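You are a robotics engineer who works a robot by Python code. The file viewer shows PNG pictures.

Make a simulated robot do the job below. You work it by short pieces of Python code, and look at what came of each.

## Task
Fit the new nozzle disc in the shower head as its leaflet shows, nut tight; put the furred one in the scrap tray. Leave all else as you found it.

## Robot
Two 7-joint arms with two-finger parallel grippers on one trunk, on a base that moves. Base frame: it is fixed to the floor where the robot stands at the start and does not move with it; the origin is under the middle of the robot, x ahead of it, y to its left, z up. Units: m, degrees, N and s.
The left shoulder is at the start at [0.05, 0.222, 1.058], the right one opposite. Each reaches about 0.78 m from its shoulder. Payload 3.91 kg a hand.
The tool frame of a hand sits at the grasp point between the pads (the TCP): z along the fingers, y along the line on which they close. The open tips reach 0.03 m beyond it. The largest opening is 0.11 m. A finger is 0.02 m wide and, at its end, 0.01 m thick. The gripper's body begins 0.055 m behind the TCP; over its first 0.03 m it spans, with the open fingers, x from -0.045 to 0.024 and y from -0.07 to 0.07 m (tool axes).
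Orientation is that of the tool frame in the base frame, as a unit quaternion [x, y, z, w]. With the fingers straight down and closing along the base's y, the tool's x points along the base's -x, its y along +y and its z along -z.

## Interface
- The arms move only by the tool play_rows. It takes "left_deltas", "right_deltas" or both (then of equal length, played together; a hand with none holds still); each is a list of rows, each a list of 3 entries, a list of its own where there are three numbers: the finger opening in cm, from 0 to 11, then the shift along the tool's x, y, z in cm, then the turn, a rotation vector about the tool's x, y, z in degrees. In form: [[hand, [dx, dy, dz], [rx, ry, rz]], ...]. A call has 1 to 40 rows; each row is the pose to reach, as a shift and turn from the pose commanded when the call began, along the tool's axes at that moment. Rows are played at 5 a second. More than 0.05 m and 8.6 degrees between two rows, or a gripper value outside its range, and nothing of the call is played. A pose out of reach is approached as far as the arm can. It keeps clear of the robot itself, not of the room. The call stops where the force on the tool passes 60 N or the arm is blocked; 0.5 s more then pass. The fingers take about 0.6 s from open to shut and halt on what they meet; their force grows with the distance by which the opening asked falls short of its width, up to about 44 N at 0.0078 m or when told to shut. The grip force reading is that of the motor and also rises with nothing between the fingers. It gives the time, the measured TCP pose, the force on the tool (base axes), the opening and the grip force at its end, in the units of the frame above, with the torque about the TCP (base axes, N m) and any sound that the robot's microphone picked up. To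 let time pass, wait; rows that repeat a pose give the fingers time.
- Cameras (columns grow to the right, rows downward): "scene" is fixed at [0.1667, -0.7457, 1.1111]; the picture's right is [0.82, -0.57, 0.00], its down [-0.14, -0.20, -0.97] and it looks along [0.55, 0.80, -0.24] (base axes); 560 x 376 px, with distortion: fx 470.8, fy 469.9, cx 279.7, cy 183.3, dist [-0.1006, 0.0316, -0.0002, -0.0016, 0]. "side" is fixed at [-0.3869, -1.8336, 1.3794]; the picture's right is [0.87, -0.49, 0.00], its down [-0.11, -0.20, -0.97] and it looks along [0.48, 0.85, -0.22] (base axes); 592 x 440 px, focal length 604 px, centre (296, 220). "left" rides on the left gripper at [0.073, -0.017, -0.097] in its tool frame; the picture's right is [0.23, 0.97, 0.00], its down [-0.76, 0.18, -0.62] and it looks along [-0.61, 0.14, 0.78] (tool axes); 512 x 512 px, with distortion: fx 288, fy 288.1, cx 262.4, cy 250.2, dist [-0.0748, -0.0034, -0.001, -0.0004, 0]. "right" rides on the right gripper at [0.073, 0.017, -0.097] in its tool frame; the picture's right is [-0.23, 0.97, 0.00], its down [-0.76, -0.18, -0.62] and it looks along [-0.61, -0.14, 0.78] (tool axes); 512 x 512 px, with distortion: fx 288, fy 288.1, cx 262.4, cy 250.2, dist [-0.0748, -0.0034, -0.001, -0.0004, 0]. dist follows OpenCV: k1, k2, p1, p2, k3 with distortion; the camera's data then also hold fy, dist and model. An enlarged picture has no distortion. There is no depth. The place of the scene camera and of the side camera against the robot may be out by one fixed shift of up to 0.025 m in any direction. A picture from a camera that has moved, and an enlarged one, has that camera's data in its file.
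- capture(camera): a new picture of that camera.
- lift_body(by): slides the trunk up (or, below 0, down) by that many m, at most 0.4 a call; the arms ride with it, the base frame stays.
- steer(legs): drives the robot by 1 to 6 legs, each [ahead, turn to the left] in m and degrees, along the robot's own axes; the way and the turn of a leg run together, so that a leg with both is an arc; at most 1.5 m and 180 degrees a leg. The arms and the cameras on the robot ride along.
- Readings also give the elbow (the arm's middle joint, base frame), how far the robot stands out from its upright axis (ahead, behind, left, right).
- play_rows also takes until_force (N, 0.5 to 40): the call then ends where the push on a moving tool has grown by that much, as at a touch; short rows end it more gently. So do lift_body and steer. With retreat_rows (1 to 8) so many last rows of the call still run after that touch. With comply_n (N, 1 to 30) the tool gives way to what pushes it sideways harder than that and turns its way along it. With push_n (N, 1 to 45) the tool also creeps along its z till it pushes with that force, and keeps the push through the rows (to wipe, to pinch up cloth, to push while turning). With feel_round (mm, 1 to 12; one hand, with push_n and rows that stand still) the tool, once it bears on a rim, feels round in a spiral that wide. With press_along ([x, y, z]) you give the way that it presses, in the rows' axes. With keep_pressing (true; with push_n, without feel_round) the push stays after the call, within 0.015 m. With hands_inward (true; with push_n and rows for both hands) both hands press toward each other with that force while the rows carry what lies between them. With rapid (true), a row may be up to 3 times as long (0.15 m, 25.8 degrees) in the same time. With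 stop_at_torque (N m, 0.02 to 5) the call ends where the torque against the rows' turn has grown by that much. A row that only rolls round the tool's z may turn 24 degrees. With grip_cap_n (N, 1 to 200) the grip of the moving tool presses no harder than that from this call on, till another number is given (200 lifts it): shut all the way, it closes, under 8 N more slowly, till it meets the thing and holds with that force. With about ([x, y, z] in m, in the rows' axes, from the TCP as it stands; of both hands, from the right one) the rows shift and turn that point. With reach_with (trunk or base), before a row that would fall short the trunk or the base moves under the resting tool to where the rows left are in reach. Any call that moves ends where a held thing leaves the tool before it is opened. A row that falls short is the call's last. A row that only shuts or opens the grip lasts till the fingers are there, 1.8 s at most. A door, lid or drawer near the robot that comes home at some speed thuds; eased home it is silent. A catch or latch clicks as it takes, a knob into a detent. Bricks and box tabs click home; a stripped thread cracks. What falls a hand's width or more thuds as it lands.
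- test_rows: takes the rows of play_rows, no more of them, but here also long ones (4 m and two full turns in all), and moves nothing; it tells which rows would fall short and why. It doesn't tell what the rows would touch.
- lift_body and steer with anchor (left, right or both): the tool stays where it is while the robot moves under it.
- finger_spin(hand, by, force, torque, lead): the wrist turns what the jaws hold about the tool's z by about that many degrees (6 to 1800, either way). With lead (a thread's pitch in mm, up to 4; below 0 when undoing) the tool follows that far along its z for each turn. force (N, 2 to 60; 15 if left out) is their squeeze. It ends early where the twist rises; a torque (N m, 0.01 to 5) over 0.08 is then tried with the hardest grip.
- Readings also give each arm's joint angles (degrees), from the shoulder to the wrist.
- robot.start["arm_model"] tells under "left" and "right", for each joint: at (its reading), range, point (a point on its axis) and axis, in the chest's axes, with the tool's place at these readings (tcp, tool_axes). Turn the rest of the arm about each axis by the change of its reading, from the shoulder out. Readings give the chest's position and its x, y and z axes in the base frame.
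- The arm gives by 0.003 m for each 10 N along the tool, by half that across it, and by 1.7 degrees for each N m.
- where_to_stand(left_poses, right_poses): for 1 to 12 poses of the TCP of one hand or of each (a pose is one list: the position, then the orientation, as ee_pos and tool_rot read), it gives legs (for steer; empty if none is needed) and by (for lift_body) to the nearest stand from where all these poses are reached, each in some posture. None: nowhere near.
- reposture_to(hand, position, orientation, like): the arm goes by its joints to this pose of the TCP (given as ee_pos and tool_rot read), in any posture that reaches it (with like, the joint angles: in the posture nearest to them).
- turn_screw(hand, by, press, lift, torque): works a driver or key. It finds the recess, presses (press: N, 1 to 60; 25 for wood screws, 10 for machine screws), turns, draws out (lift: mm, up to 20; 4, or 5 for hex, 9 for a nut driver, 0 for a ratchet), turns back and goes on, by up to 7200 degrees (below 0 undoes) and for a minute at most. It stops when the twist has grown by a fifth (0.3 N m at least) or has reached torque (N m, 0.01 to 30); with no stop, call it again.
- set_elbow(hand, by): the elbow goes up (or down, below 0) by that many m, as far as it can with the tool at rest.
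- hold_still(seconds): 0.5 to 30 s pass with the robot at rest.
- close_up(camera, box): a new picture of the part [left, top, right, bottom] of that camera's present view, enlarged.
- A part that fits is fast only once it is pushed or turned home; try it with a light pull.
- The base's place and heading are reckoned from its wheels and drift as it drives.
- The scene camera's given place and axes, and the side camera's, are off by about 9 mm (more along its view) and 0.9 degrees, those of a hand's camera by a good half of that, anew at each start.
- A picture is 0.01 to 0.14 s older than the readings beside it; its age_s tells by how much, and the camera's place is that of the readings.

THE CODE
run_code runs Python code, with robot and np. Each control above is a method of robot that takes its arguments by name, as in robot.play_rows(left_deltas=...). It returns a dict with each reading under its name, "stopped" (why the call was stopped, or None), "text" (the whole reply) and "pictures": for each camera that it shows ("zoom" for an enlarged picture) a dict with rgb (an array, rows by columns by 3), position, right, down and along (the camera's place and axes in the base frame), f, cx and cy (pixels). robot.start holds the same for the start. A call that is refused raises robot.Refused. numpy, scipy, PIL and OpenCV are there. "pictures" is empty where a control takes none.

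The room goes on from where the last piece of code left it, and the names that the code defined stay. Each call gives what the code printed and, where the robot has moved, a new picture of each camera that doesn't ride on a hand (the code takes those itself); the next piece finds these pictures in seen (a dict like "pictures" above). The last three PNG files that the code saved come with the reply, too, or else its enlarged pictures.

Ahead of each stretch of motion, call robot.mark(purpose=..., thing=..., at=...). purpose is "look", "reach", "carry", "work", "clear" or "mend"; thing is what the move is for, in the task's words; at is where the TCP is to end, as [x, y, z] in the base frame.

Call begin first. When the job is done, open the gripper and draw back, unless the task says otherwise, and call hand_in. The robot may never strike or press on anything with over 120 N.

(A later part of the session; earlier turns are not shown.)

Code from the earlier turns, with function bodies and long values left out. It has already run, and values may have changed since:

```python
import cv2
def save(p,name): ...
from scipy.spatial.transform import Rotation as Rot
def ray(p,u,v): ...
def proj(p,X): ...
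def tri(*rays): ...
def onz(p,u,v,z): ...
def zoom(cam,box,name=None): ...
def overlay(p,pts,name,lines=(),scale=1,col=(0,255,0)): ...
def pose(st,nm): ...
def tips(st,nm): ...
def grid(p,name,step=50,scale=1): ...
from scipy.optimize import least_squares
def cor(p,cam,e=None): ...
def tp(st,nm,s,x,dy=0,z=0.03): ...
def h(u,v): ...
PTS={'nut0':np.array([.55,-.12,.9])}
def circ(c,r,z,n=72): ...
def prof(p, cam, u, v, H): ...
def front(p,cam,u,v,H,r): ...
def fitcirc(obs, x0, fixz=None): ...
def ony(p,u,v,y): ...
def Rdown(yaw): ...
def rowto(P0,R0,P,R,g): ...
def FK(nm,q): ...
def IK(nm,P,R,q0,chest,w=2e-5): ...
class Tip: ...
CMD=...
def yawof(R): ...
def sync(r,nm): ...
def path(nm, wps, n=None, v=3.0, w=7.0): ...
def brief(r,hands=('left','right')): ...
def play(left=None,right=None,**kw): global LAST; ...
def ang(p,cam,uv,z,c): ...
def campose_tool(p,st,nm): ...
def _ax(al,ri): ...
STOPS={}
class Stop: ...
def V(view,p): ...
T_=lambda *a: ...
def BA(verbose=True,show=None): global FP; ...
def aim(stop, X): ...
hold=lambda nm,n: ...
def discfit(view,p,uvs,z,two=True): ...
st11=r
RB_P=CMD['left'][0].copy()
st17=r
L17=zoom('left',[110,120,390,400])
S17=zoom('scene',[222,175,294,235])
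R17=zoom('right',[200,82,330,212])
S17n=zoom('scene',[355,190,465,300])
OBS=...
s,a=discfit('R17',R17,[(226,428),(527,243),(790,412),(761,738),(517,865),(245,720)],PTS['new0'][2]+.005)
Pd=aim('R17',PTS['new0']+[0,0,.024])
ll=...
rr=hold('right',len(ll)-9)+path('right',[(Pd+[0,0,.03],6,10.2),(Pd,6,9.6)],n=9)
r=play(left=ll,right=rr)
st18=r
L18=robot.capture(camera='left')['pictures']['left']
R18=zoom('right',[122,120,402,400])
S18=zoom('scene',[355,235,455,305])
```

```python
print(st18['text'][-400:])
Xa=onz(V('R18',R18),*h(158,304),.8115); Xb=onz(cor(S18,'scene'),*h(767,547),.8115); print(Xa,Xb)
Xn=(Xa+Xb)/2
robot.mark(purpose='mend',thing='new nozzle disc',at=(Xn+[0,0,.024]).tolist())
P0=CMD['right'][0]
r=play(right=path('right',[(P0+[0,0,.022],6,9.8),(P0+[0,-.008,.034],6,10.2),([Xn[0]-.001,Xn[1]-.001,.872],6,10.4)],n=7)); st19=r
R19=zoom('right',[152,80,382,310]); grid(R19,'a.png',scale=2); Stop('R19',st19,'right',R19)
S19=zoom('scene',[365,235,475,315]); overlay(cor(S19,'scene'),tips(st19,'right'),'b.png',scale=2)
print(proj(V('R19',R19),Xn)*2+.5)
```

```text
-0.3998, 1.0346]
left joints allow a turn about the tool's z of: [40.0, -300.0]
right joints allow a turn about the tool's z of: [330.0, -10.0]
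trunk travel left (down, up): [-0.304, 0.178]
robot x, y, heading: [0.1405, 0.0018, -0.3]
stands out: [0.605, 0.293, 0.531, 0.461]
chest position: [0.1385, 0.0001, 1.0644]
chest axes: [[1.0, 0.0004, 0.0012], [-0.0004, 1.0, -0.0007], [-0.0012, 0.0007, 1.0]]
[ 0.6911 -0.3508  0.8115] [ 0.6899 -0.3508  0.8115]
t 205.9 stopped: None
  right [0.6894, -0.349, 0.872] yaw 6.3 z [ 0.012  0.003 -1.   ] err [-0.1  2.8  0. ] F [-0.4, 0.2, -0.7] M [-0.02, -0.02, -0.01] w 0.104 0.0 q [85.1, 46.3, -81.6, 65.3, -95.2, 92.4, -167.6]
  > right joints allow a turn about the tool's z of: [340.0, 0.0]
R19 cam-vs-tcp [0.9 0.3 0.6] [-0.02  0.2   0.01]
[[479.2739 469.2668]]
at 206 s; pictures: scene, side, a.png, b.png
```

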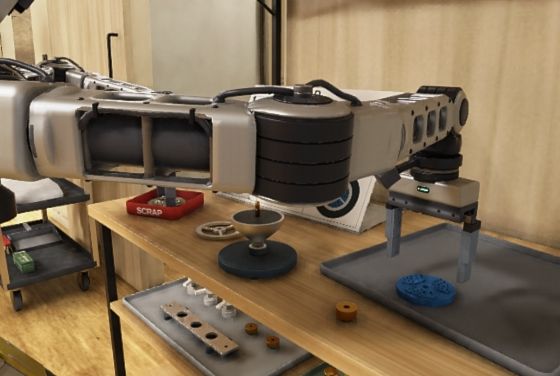

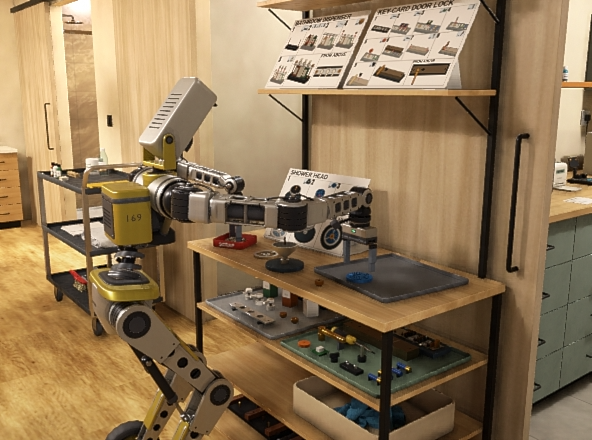

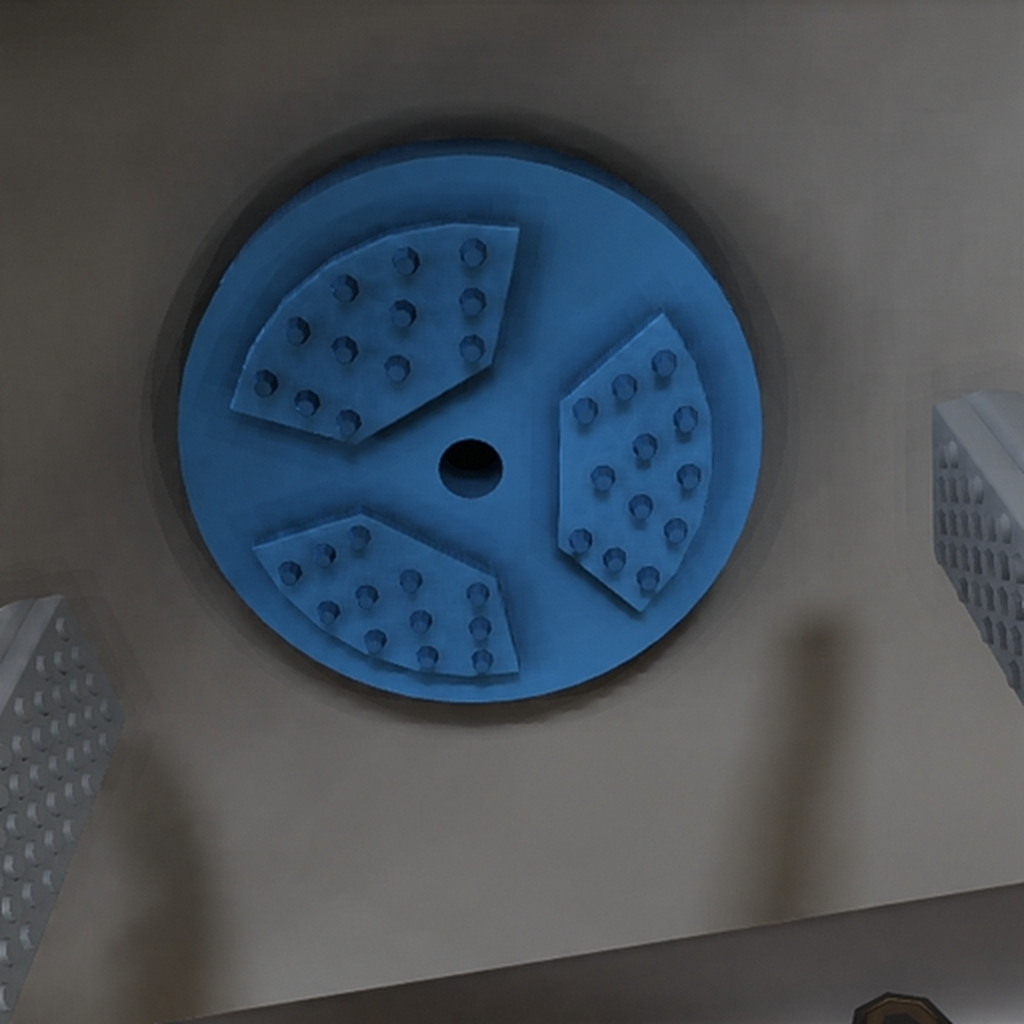

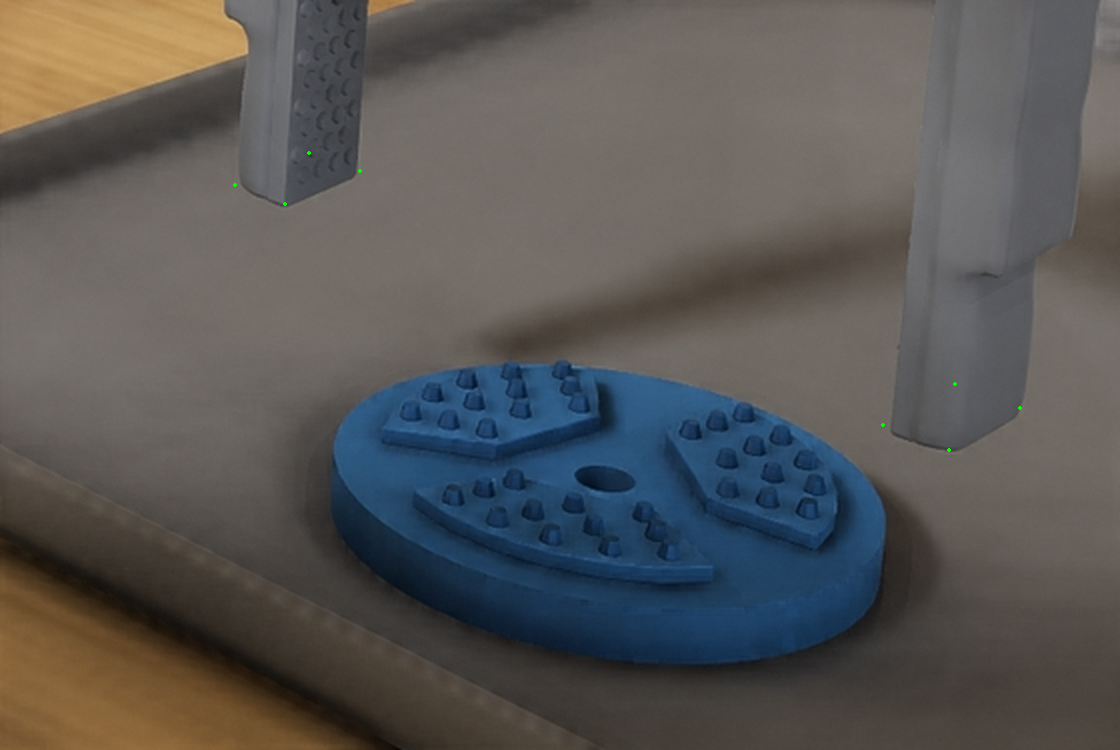

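```python
PTS['new1']=Xn.copy()
OBS+=[('R19',R19,'new1',*h(471,468),1.),('scene',S19,'new1',*h(604,479),1.),('scene',S19,T_('R19',1,1),*h(287,206),1.2),('scene',S19,T_('R19',1,-1),*h(359,173),1.2),('scene',S19,T_('R19',-1,1),*h(890,430),1.2)]
BA(show=['stud','new0','new1'])
s,a=discfit('R19',R19,[(265,385),(473,256),(664,366),(648,580),(482,662),(289,575)],PTS['new1'][2]+.005); print('new',s,np.sort(a%120))
def rebase(stop):
    # make my record of the commanded pose equal the pose the hand really has at that stop
    s=STOPS[stop]; P,R=s.T(); CMD[s.nm][0]=P.copy(); CMD[s.nm][1]=Rot.from_matrix(R)
rebase('R19'); print(CMD['right'][1].apply([0,0,1]))
Pd=PTS['new1']+[0,0,.0238]
r=play(right=path('right',[(Pd+[0,0,.015],4,10.0),(Pd,3,9.6)],n=7),until_force=4); st20=r
R20=zoom('right',[122,120,402,400]); grid(R20,'a.png',scale=2); Stop('R20',st20,'right',R20)
S20=zoom('scene',[375,250,475,320]); overlay(cor(S20,'scene'),tips(st20,'right'),'b.png',scale=2)
print(proj(V('R20',R20),PTS['new1'])*2+.5)
```

```text
shift [0.0144 0.0118 0.0005] FP [-0.3099  0.5493  0.1072] cost 18.919505659428353
scene [ 4.6 -7.7 16.4] [-0.24 -0.26 -0.23]
side [ 8.3 -2.1 22.9] [ 0.83  0.37 -0.01]
left [ 5.2 -2.5 -1.6] [-0.09  0.   -0.39]
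right [-0.4  2.5 -4.4] [ 0.17 -0.05  0.21]
new0 [ 0.6977 -0.2964  0.8117] [0.6 0.6 0.8]
stud [ 0.5527 -0.1218  0.9049] [0.4 0.4 0.7]
new1 [ 0.6898 -0.352   0.8118] [0.7 0.6 0.9]
R0 [ 0.3437 -0.313   0.977 ] [-0.2  0.  -0. ] [-0.    0.01  0.  ]
L0 [0.4597 0.0704 0.9986] [-0.1 -0.2 -0.1] [-0.05 -0.02 -0.03]
R2 [ 0.5403 -0.1548  1.0094] [0.7 0.3 0.2] [ 0.02 -0.01 -0.07]
R3 [ 0.5521 -0.1222  0.9586] [ 0.1 -0.5  0.1] [-0.03  0.02  0.01]
L9 [ 0.5496 -0.1121  0.9847] [-0.5  0.3 -0.2] [0.   0.02 0.02]
L12 [ 0.5525 -0.1211  0.9145] [-0.4  0.3  0.1] [ 0.01 -0.    0.02]
L16 [ 0.5524 -0.1203  0.9114] [-0. -0. -0.] [-0.  0. -0.]
R17 [ 0.6966 -0.2983  0.9245] [ 0.3 -0.   0.2] [-0.   -0.   -0.01]
R18 [ 0.6994 -0.2971  0.8428] [-0.  0.  0.] [-0.  0.  0.]
R19 [ 0.6898 -0.3491  0.8719] [ 0.1 -0.2 -0.3] [ 0.01  0.   -0.02]
big: []
new [ 0.6896 -0.3521  0.0302] [ 51.7019  51.8478  51.8817 115.5059 115.762  115.8909]
[ 0.0101  0.0026 -0.9999]
t 208.4 stopped: None
  right [0.6905, -0.352, 0.8363] yaw 2.6 z [-0.004 -0.002 -1.   ] err [ 0.7 -0.   0.7] F [-0.6, 0.0, -0.1] M [0.05, -0.02, -0.01] w 0.0976 0.1 q [81.5, 45.4, -82.4, 63.1, -96.0, 88.9, -165.2]
  > right joints allow a turn about the tool's z of: [340.0, 0.0]
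R20 cam-vs-tcp [ 0.1 -0.5 -1.6] [0.07 0.08 0.04]
[[516.9071 339.2987]]
at 208 s; pictures: scene, side, a.png, b.png
```

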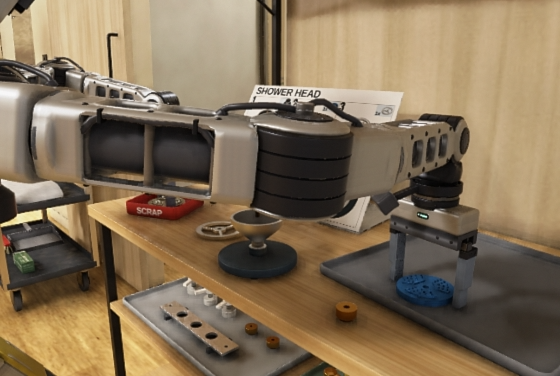

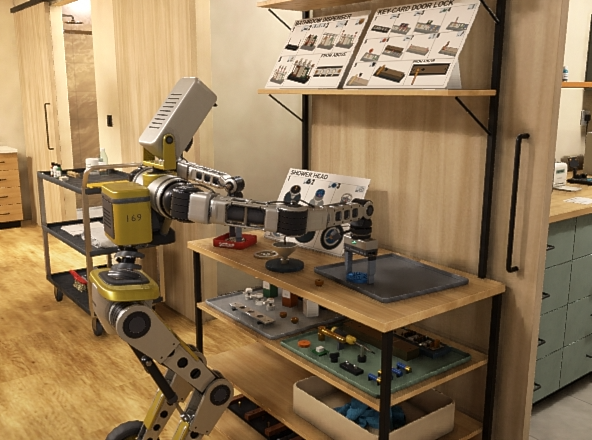

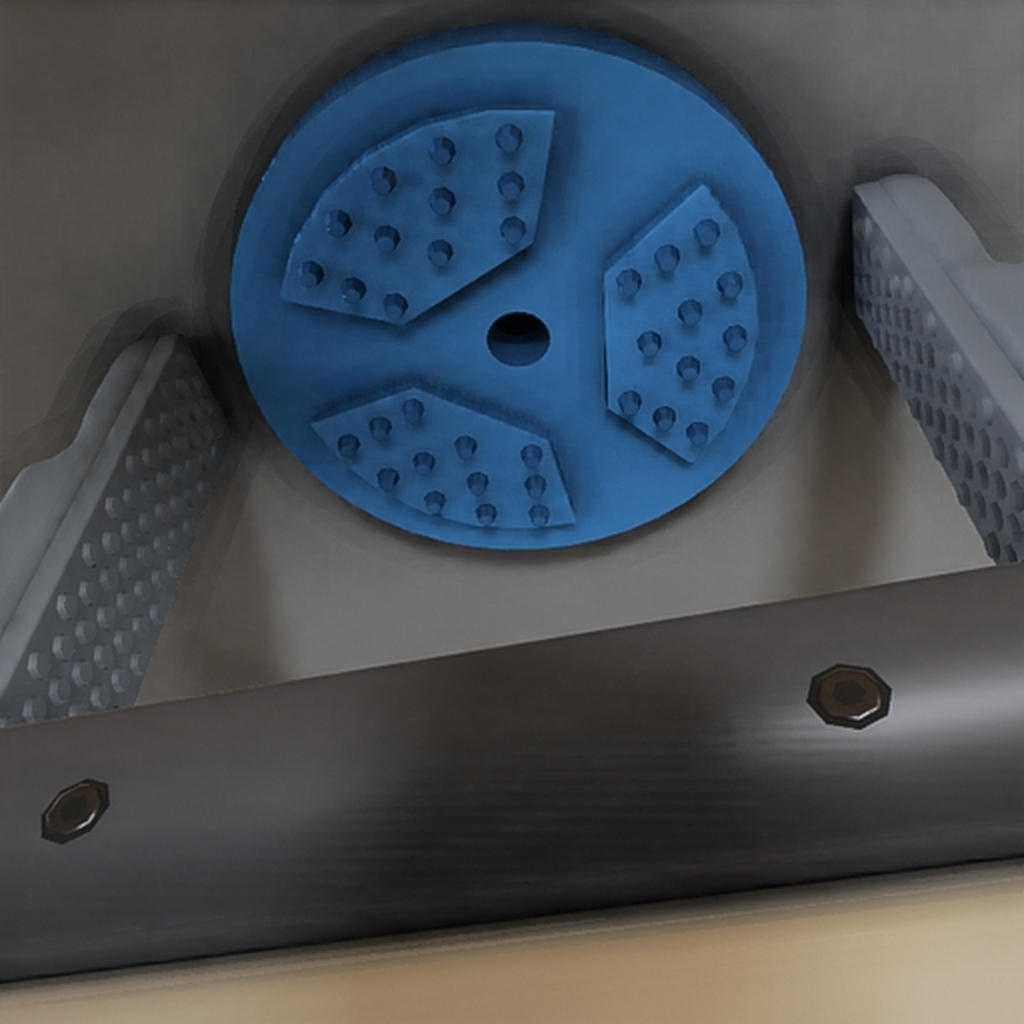

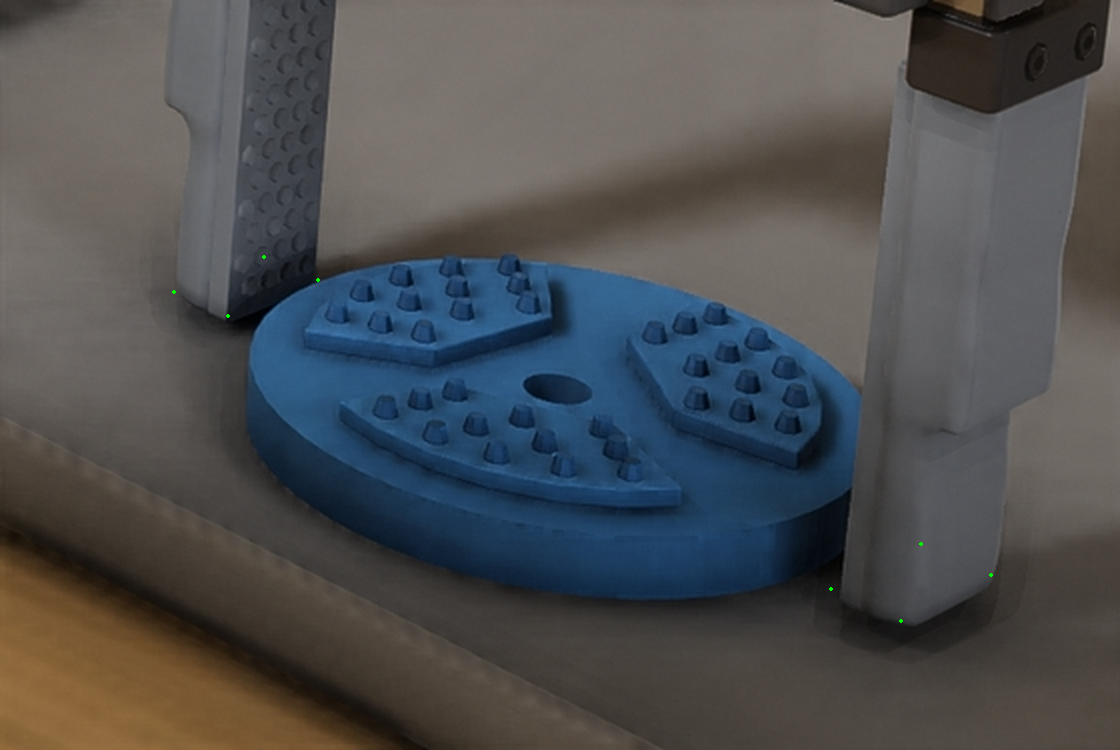

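```python
robot.mark(purpose='reach',thing='new nozzle disc',at=Pd.tolist())
r=play(right=[[0,[0,0,.11],[0,0,0]]]*3,grip_cap_n=20); st21=r
R21=zoom('right',[122,120,402,400]); grid(R21,'a.png',scale=2); Stop('R21',st21,'right',R21)
robot.mark(purpose='carry',thing='furred disc',at=[.533,.236,.834])
r=play(left=[[0,[0,0,d],[0,0,0]] for d in (.3,.55,.75,.9,1.05,1.2,1.35)],until_force=2.5); st22=r
L22=robot.capture(camera='left')['pictures']['left']; save(L22,'b.png')
```

```text
t 209.4 stopped: None
  right [0.6911, -0.3524, 0.8352] yaw 2.6 z [-0.004 -0.002 -1.   ] err [ 1.3 -0.4  0.7] F [-0.2, 0.0, -1.0] M [-0.02, -0.01, 0.01] w 0.0804 11.4 q [81.4, 45.4, -82.4, 63.2, -96.1, 88.8, -165.1]
  > left_mean force: [0.15, -0.13, -0.55]
  > right_mean force: [-0.03, -0.19, -0.19]
  > right joints allow a turn about the tool's z of: [340.0, 0.0]
R21 cam-vs-tcp [-1.1  0.6  0. ] [ 0.1   0.01 -0.07]
t 210.8 stopped: stopped in row 5 (left hand): the force on the tool changed by as much as was asked; the commanded pose now lies on the row's line, as far along as the tool got
  left [0.5352, 0.2377, 0.835] yaw -8.6 z [-0.002  0.002 -1.   ] err [1.2 1.7 6.5] F [-0.6, -1.0, 0.2] M [0.01, -0.03, 0.01] w 0.0795 15.1 q [97.7, 57.3, -107.2, 115.0, -90.6, 78.6, -131.5]
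  > left joints allow a turn about the tool's z of: [40.0, -300.0]
  > stopped in row 5 (left hand): the force on the tool changed by as much as was asked; the commanded pose now lies on the row's line, as far along as the tool got
at 211 s; pictures: scene, side, a.png, b.png
```

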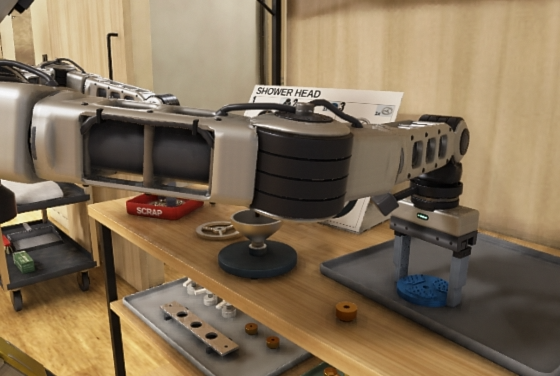

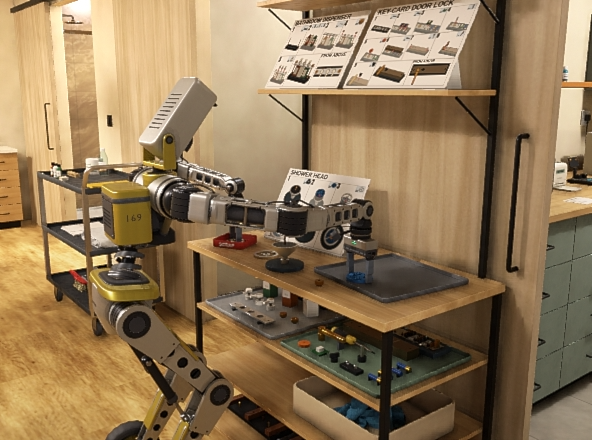

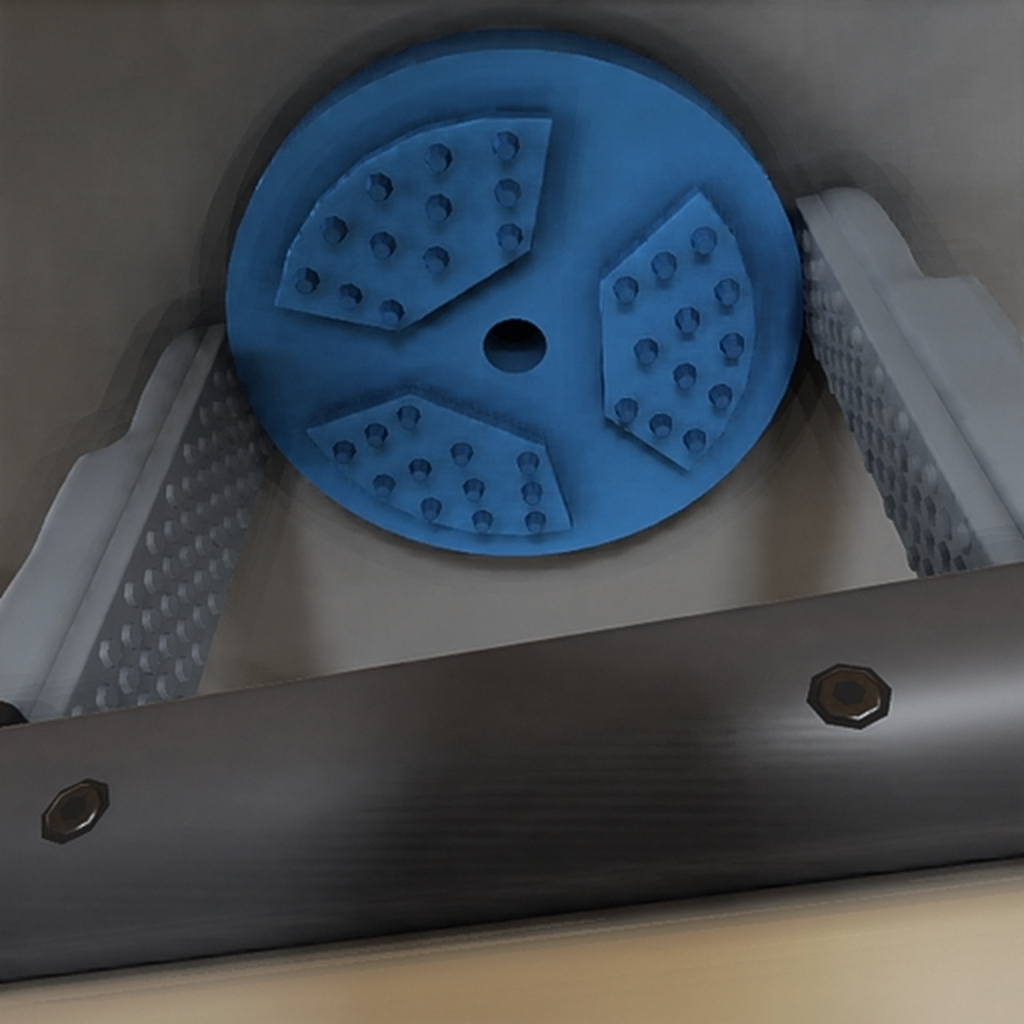

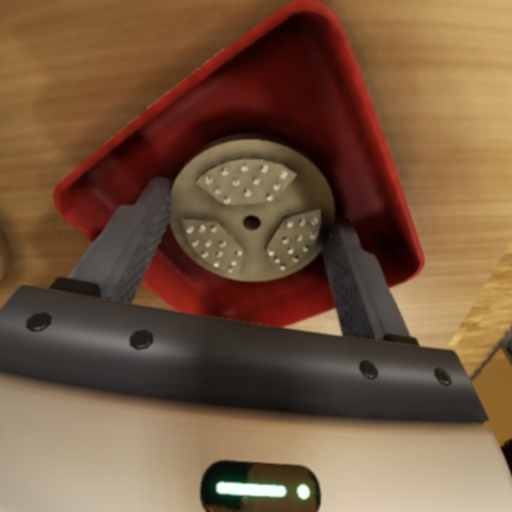

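```python
print(st22['right_grip_width'],st22['right_grasp_force'])
PTS['dh']=STOPS['R21'].tool(PTS['new1'])
OBS+=[('R21',R21,'new1',*h(515,346),1.),('R20',R20,'new1',*h(518,339),1.)]
BA(verbose=False); dh=STOPS['R21'].tool(PTS['new1']); del PTS['dh']; print('hole in tool',dh*1000, PTS['stud'])
H=PTS['stud'][:2].copy()
rebase('R21')
Ry=Rot.from_euler('z',-15.75,degrees=True)*CMD['right'][1]
Ph=np.array([*H,.9245])-Ry.apply(dh)
Pf=np.array([*H,.888])-Ry.apply(dh)
robot.mark(purpose='carry',thing='new nozzle disc',at=Pf.tolist())
P0=CMD['right'][0]
rr=hold('right',2)+path('right',[(P0+[0,0,.02],CMD['right'][1],0),([.672,-.32,.92],0,0),([.60,-.19,.96],-9,0),(Ph+[.004,-.008,.007],Ry,0),(Ph,Ry,0)])
PL=CMD['left'][0]
ll=[[8.6,[0,0,0],[0,0,0]],[9.0,[0,0,0],[0,0,0]]]; CMD['left'][2]=9.0
ll+=path('left',[(PL+[0,0,.035],-8.6,9.0),([.54,.21,.905],-9,9.6),([.562,.095,.91],-10,10.4)],n=13)
print(len(ll),len(rr),Ph)
r=play(left=ll,right=rr); st23=r
R23=zoom('right',[122,60,402,340]); grid(R23,'a.png',scale=2); Stop('R23',st23,'right',R23)
S23=zoom('scene',[222,175,294,235]); grid(S23,'b.png',scale=2)
L23=robot.capture(camera='left')['pictures']['left']; save(L23,'c.png')
```

```text
0.0804 17.1
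code23:67: RuntimeWarning: invalid value encountered in sqrt
  E,Pn,D=un(s.x); C=np.linalg.pinv(s.jac.T@s.jac); sd=np.sqrt(np.diag(C)); FP=s.x[3:6].copy()
hole in tool [ 0.2301 -0.0924 23.0137] [ 0.5528 -0.1218  0.9049]
15 17 [ 0.5531 -0.1218  0.9475]
t 216.0 stopped: None
  left [0.5616, 0.0936, 0.9098] yaw -9.8 z [ 0.004  0.002 -1.   ] err [-0.4 -1.4 -0.2] F [0.4, -0.2, -0.1] M [0.01, 0.0, -0.01] w 0.1036 0.0 q [102.8, 31.0, -99.6, 103.5, -80.2, 84.7, -118.7]
  right [0.553, -0.123, 0.9473] yaw -13.0 z [-0.006 -0.001 -1.   ] err [-0.1 -1.2 -0.2] F [0.2, -0.7, -0.4] M [0.0, 0.01, 0.0] w 0.0804 17.3 q [93.7, 36.5, -81.3, 106.1, -83.7, 99.8, -96.7]
  > left joints allow a turn about the tool's z of: [50.0, -310.0]
  > right joints allow a turn about the tool's z of: [270.0, -70.0]
R23 cam-vs-tcp [0.8 0.3 0.3] [-0.05 -0.05 -0.01]
at 216 s; pictures: scene, side, a.png, b.png, c.png
```

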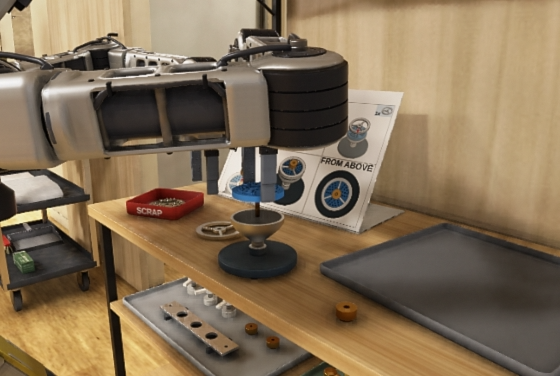

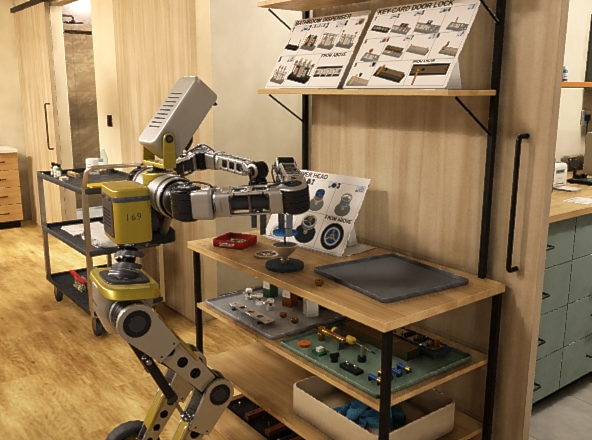

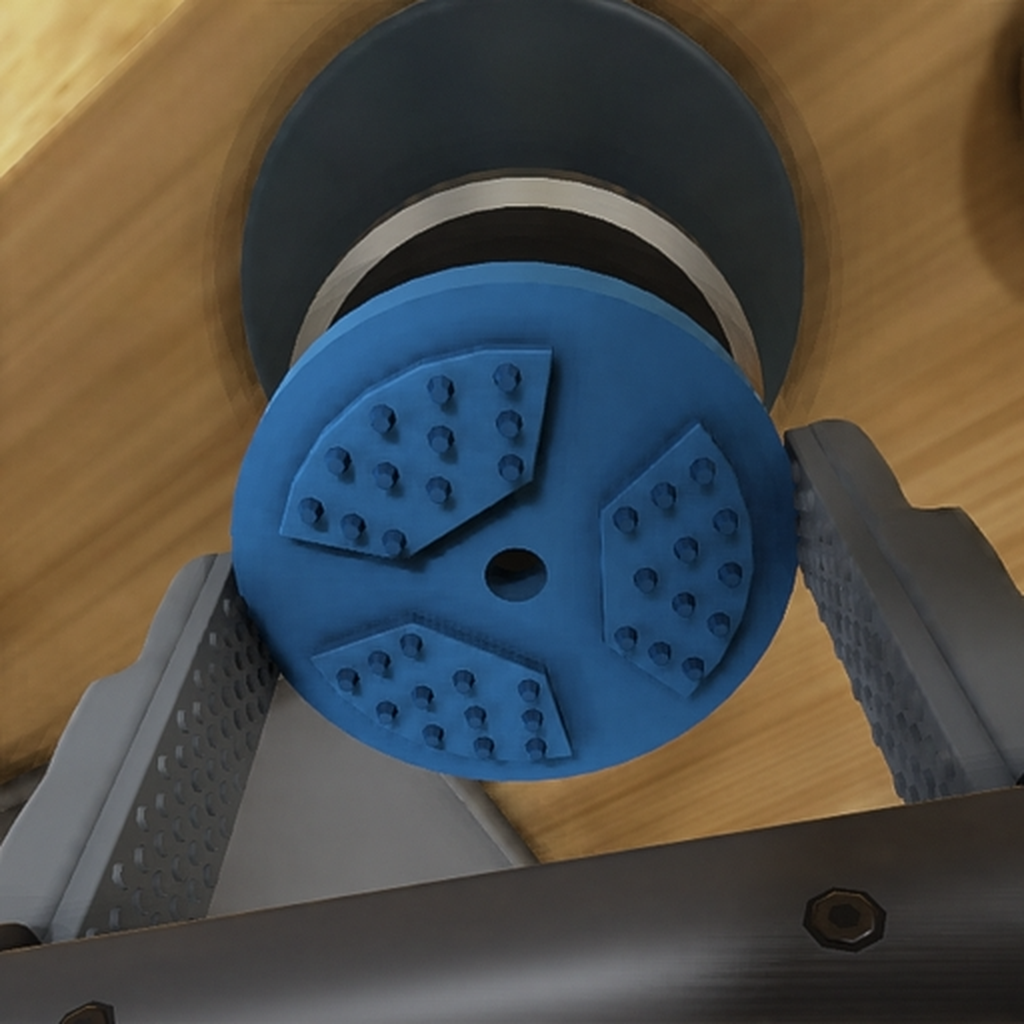

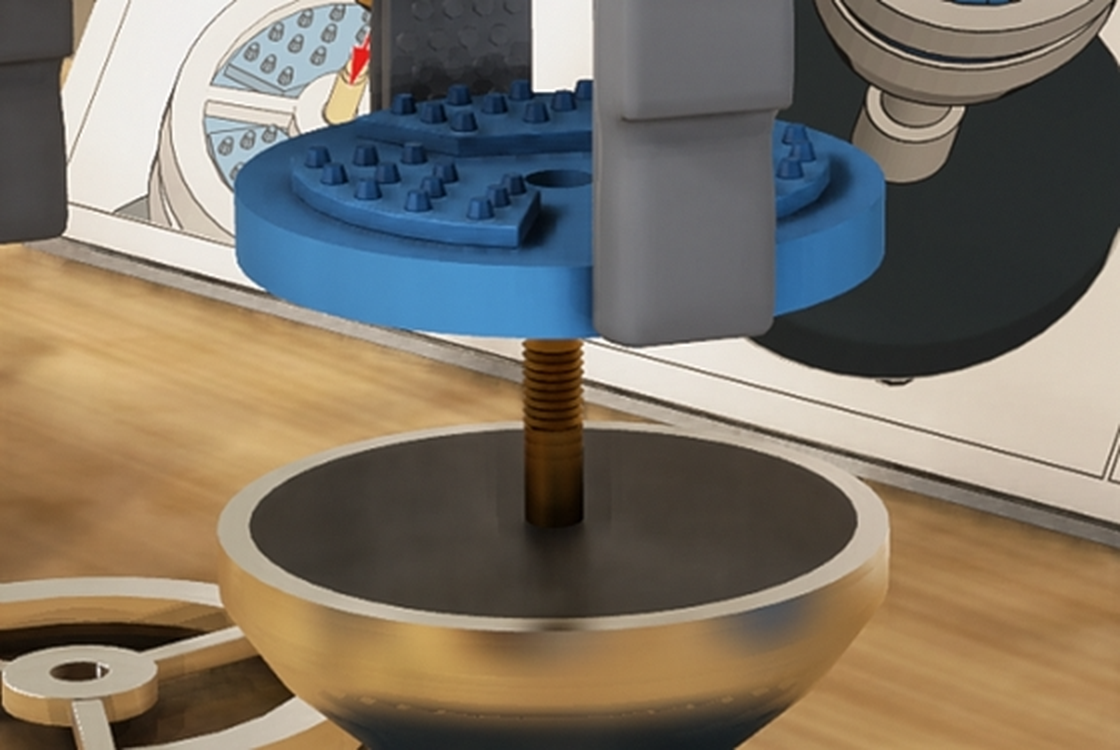

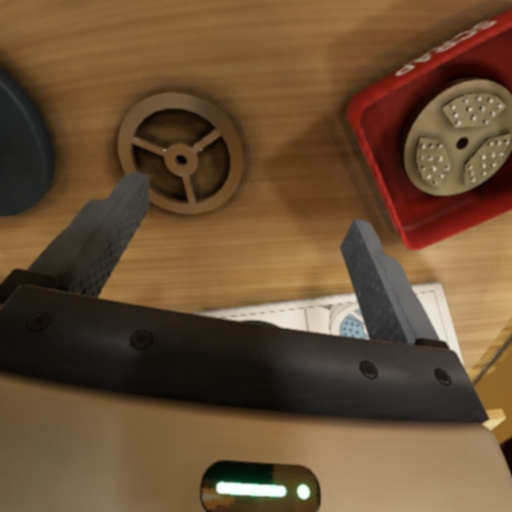

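```python
def circfix(view,p,uvs,z,r=None):
    X=np.array([onz(V(view,p),*h(*uv),z)[:2] for uv in uvs])
    if r is None: s=least_squares(lambda x:np.linalg.norm(X-x[:2],axis=1)-x[2],[*H,.03],x_scale=.001)
    else: s=least_squares(lambda x:np.linalg.norm(X-x[:2],axis=1)-r,[*H],x_scale=.001)
    return s.x,np.round(s.fun*1000,2)
def edgepts(p,seed,n=5,L=4):
    # snap seed points (2x px) to the strongest edge along the line to the seeds' centre; subpixel
    g=cv2.GaussianBlur(np.asarray(p['rgb']).astype(np.float32),(0,0),.7); out=[]
    for (u,v),(nx,ny) in seed:
        u,v=h(u,v); t=np.arange(-L,L+.01,.1); 
        pr=cv2.remap(g,(u+t*nx).astype(np.float32)[None],(v+t*ny).astype(np.float32)[None],cv2.INTER_CUBIC)[0]
        d=np.linalg.norm(pr[10:]-pr[:-10],axis=1); i=d.argmax(); tt=t[i+5]
        out.append(((u+tt*nx+.5)*2-.5,(v+tt*ny+.5)*2-.5))
    return out
def snapcirc(view,p,c,r,z,angs,L=5):
    pts=[]
    for a in np.radians(angs):
        e=np.array([np.cos(a),np.sin(a)])
        q=proj(V(view,p),[[*(c+r*e),z],[*(c+r*np.array([np.cos(a+.01),np.sin(a+.01)])),z]]); t=q[1]-q[0]; t/=np.linalg.norm(t)
        pts.append(((q[0]+.5)*2-.5,(t[1],-t[0])))
    return edgepts(p,pts,L=L)
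zr=.8793
e=snapcirc('scene',S23,H,.0388,zr,list(range(-190,-60,10))+list(range(-60,30,10))+[100,110,120,130]); cs,res=circfix('scene',S23,e,zr); print('seal scene',cs,res)
e=snapcirc('R23',R23,H,cs[2],zr,range(100,206,7),L=6); ch_,res=circfix('R23',R23,e,zr,cs[2]); print('seal hand',ch_,res)
P,R=STOPS['R23'].T(); zt=P[2]-dh[2]
hole=onz(V('R23',R23),*h(516,575),zt); print('hole hand',hole, 'from dh',P+R@dh)
print('offset hand mm',(ch_-hole[:2])*1000)
print('hole scene',tri(ray(cor(S23,'scene'),*h(561,178)),ray(V('R23',R23),*h(516,575))))
o,d=ray(cor(S23,'scene'),*h(560.5,190)); n=np.array([d[1],-d[0]])/np.linalg.norm(d[:2]); print('scene lateral',n,n@(cs[:2]-o[:2])*1000, n@(ch_-hole[:2])*1000)
```

```text
seal scene [ 0.5528 -0.1216  0.0389] [-0.08 -0.11 -0.13 -0.16 -0.07 -0.05 -0.03 -0.01  0.08  0.16  0.16  0.1
  0.04  0.07  0.05 -0.06 -0.04 -0.   -0.16 -0.12 -0.04 -0.07  0.14  0.15
  0.09  0.08]
seal hand [ 0.5529 -0.1212] [-0.05 -0.05 -0.04 -0.02  0.01  0.02  0.04  0.06  0.05  0.02  0.02  0.01
 -0.   -0.05 -0.08 -0.02]
hole hand [ 0.5532 -0.123   0.9244] from dh [ 0.5529 -0.123   0.9244]
offset hand mm [-0.2339  1.7934]
hole scene (array([ 0.5533, -0.123 ,  0.9246]), [0.0001688488488773713, 0.0001688488488774191])
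scene lateral [ 0.8535 -0.5212] -1.2190974290382468 -1.1343355918827294
at 216 s; pictures: none, as the robot has not moved
```

```python
rebase('R23')
dxy=ch_-hole[:2]
P0=CMD['right'][0].copy(); Rr=CMD['right'][1]
r=play(right=path('right',[(P0+[dxy[0],dxy[1],-.008],Rr,0)],n=3)); st24=r
R24=zoom('right',[122,60,402,340]); save(R24,'a.png'); Stop('R24',st24,'right',R24)
S24=zoom('scene',[222,175,294,235]); grid(S24,'b.png',scale=2)
e=snapcirc('R24',R24,H,cs[2],zr,range(115,190,6),L=6); ch_,res=circfix('R24',R24,e,zr,cs[2]); print('seal hand',ch_,res)
P,R=STOPS['R24'].T(); hole=onz(V('R24',R24),*h(516,575),P[2]-dh[2]); print(hole,'offset hand mm',(ch_-hole[:2])*1000)
```

```text
t 217.0 stopped: None
  right [0.5533, -0.1213, 0.9397] yaw -13.0 z [-0.006 -0.001 -1.   ] err [ 0.3 -0.2  0.3] F [0.2, 0.0, -0.5] M [-0.01, 0.03, 0.01] w 0.0804 16.4 q [92.8, 36.4, -81.8, 106.4, -84.7, 99.0, -96.5]
  > right joints allow a turn about the tool's z of: [270.0, -70.0]
R24 cam-vs-tcp [-0.9  1.6 -1.1] [ 0.05 -0.05 -0.04]
seal hand [ 0.5526 -0.1206] [-0.01 -0.    0.05  0.   -0.03 -0.02 -0.06  0.03  0.07 -0.   -0.01 -0.05
  0.03]
[ 0.5529 -0.1208  0.9163] offset hand mm [-0.2594  0.2503]
at 217 s; pictures: scene, side, a.png, b.png
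```

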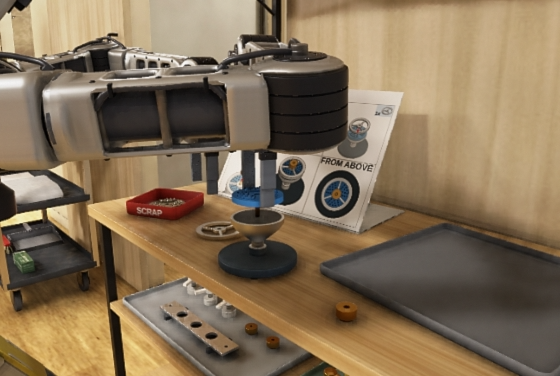

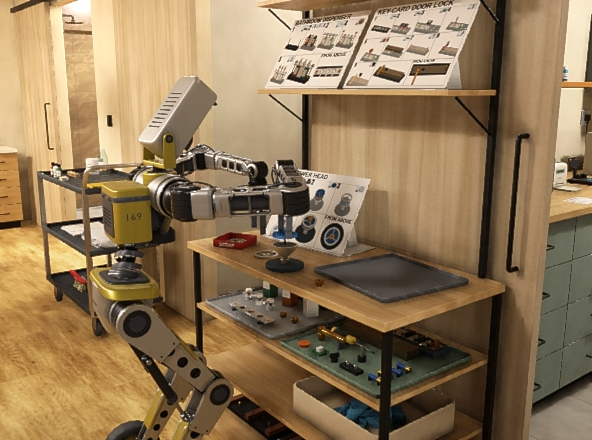

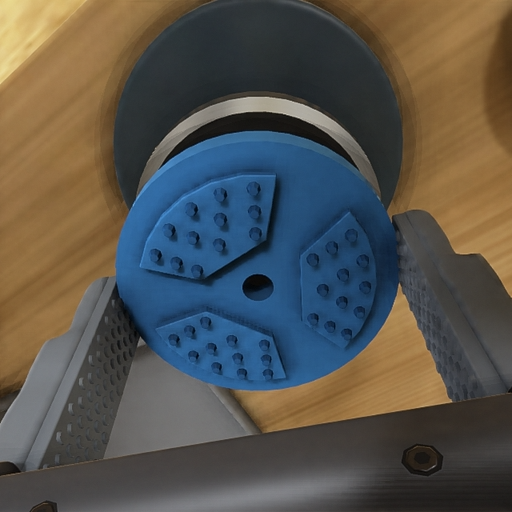

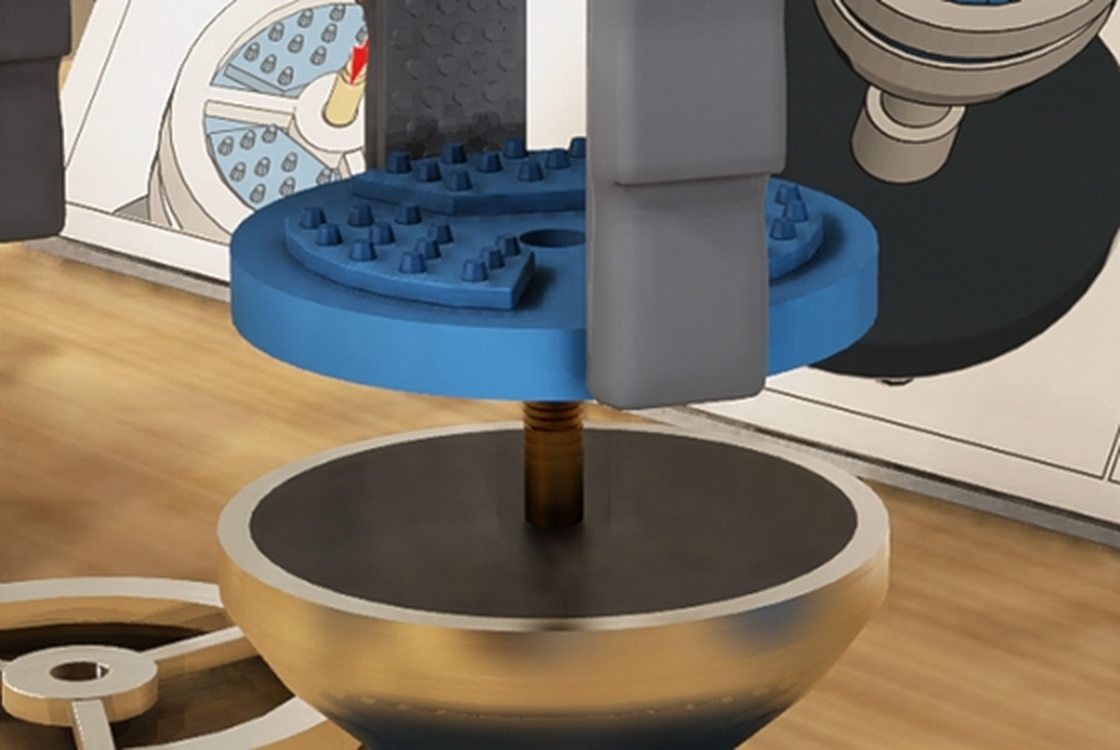

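```python
def down(nm,ds,dxy=(0,0),g=0):
    R=CMD[nm][1]; return [[g,[float(a) for a in R.inv().apply([dxy[0]*100,dxy[1]*100,-d])],[0,0,0]] for d in ds]
r=play(right=down('right',(.3,.7,1.1,1.5,1.9,2.3,2.55,2.75,2.9,3.05,3.2),(-.0002,.0002)),until_force=4); st25=r
R25=zoom('right',[122,120,402,400]); save(R25,'a.png')
S25=zoom('scene',[222,175,294,235]); grid(S25,'b.png',scale=2)
D25=zoom('side',[255,225,315,270],'c.png')
```

```text
t 219.8 stopped: stopped in row 11 (right hand): the force on the tool changed by as much as was asked; the commanded pose now lies on the row's line, as far along as the tool got
  right [0.5538, -0.1212, 0.9109] yaw -13.0 z [-0.004  0.    -1.   ] err [ 1.  -0.3  3.5] F [0.5, 0.2, 0.6] M [-0.01, -0.08, -0.03] w 0.0804 16.7 q [89.8, 36.7, -83.5, 107.2, -88.0, 96.3, -96.4]
  > right joints allow a turn about the tool's z of: [270.0, -70.0]
  > stopped in row 11 (right hand): the force on the tool changed by as much as was asked; the commanded pose now lies on the row's line, as far along as the tool got
at 220 s; pictures: scene, side, a.png, b.png, c.png
```

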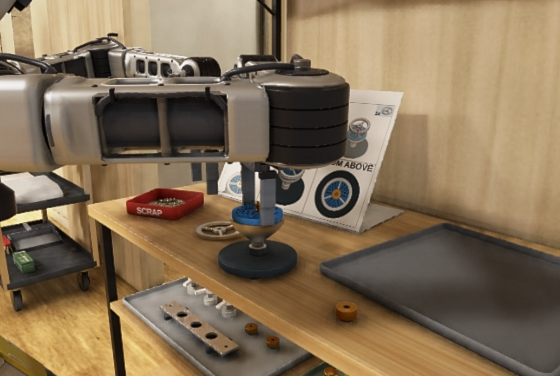

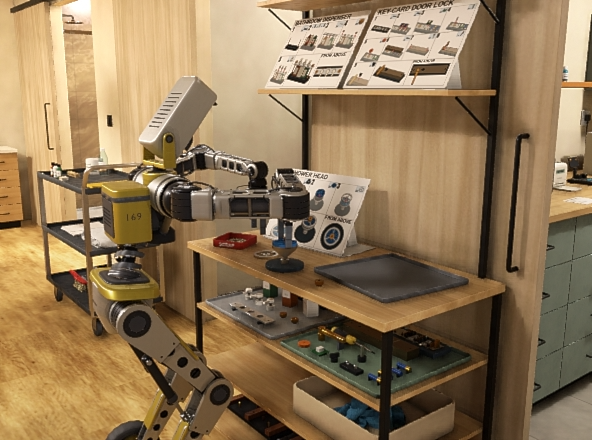

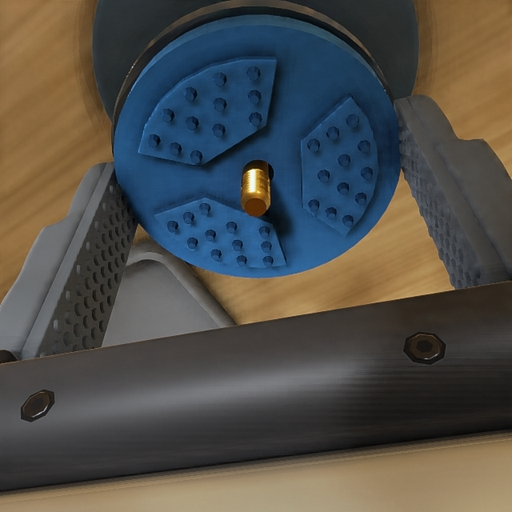

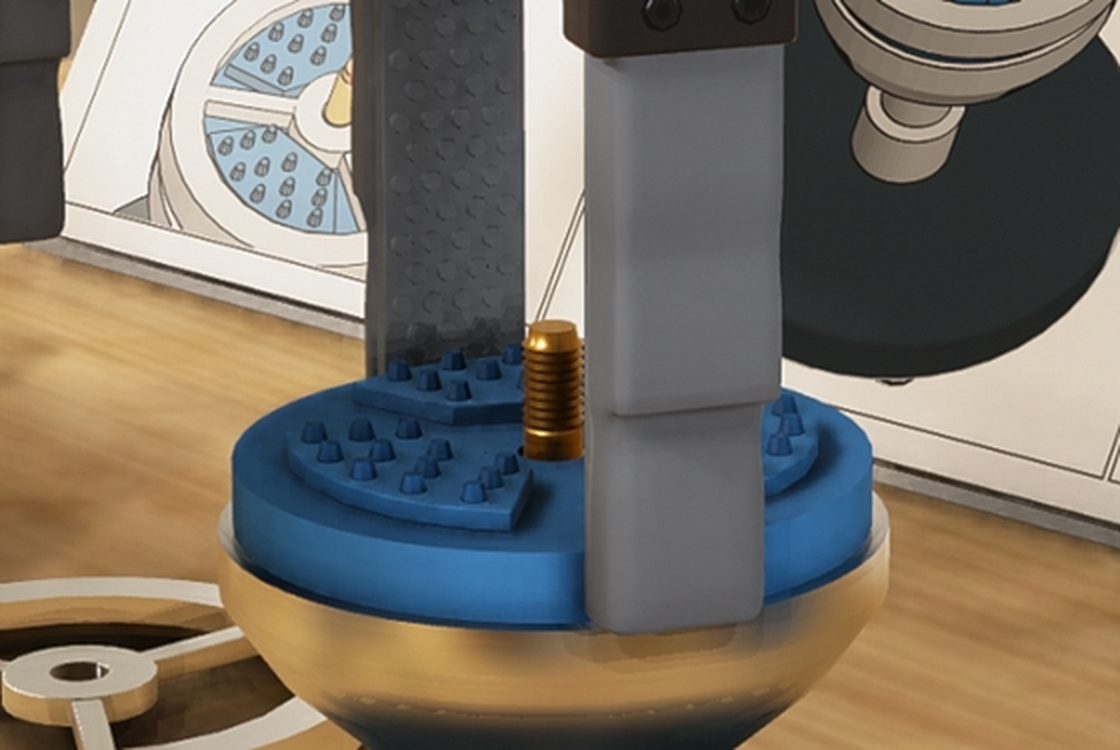

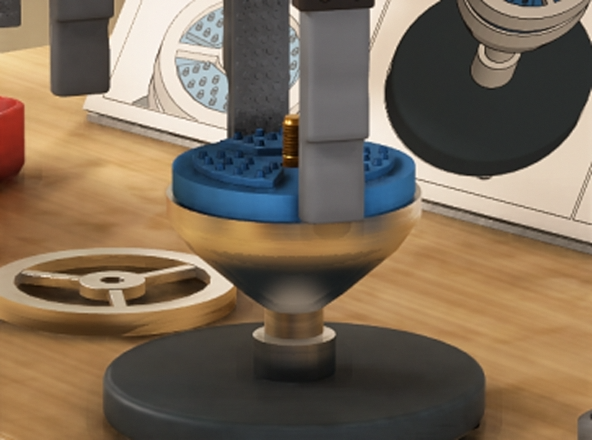

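```python
P0=CMD['right'][0].copy(); Rr=CMD['right'][1]
Pw=np.array([.553,-.335,.945])
robot.mark(purpose='clear',thing='new nozzle disc',at=Pw.tolist())
rr=[[8.8,[0,0,0],[0,0,0]],[9.4,[0,0,0],[0,0,0]]]; CMD['right'][2]=9.4
rr+=path('right',[(P0+[0,0,.025],Rr,9.6),([.553,-.15,.962],-12,9.4),([.553,-.27,.962],-11,6.5),(Pw,-10,5.0)])
ll=hold('left',7)+path('left',[([RB_P[0],RB_P[1]+.003,.868],-10,10.6)],n=len(rr)-7)
r=play(left=ll,right=rr); st26=r
L26=zoom('left',[140,80,370,310]); grid(L26,'a.png',scale=2); Stop('L26',st26,'left',L26)
R26=robot.capture(camera='right')['pictures']['right']; save(R26,'b.png')
```

```text
t 224.0 stopped: None
  left [0.565, 0.0427, 0.8694] yaw -9.9 z [ 0.     0.004 -1.   ] err [0.4 0.4 1.4] F [-0.1, 0.6, 0.0] M [0.01, 0.02, 0.01] w 0.1055 0.1 q [97.8, 21.0, -101.2, 97.5, -83.9, 80.9, -114.6]
  right [0.5524, -0.3331, 0.9444] yaw -10.0 z [-0.004  0.    -1.   ] err [-0.6  1.9 -0.6] F [0.0, -0.3, -0.3] M [-0.01, 0.0, 0.03] w 0.0501 0.0 q [89.5, 68.2, -76.7, 105.8, -86.5, 102.5, -132.0]
  > left joints allow a turn about the tool's z of: [50.0, -290.0]
  > right joints allow a turn about the tool's z of: [300.0, -40.0]
L26 cam-vs-tcp [-0.5 -1.7 -1.2] [-0.01  0.03  0.04]
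at 224 s; pictures: scene, side, a.png, b.png
```

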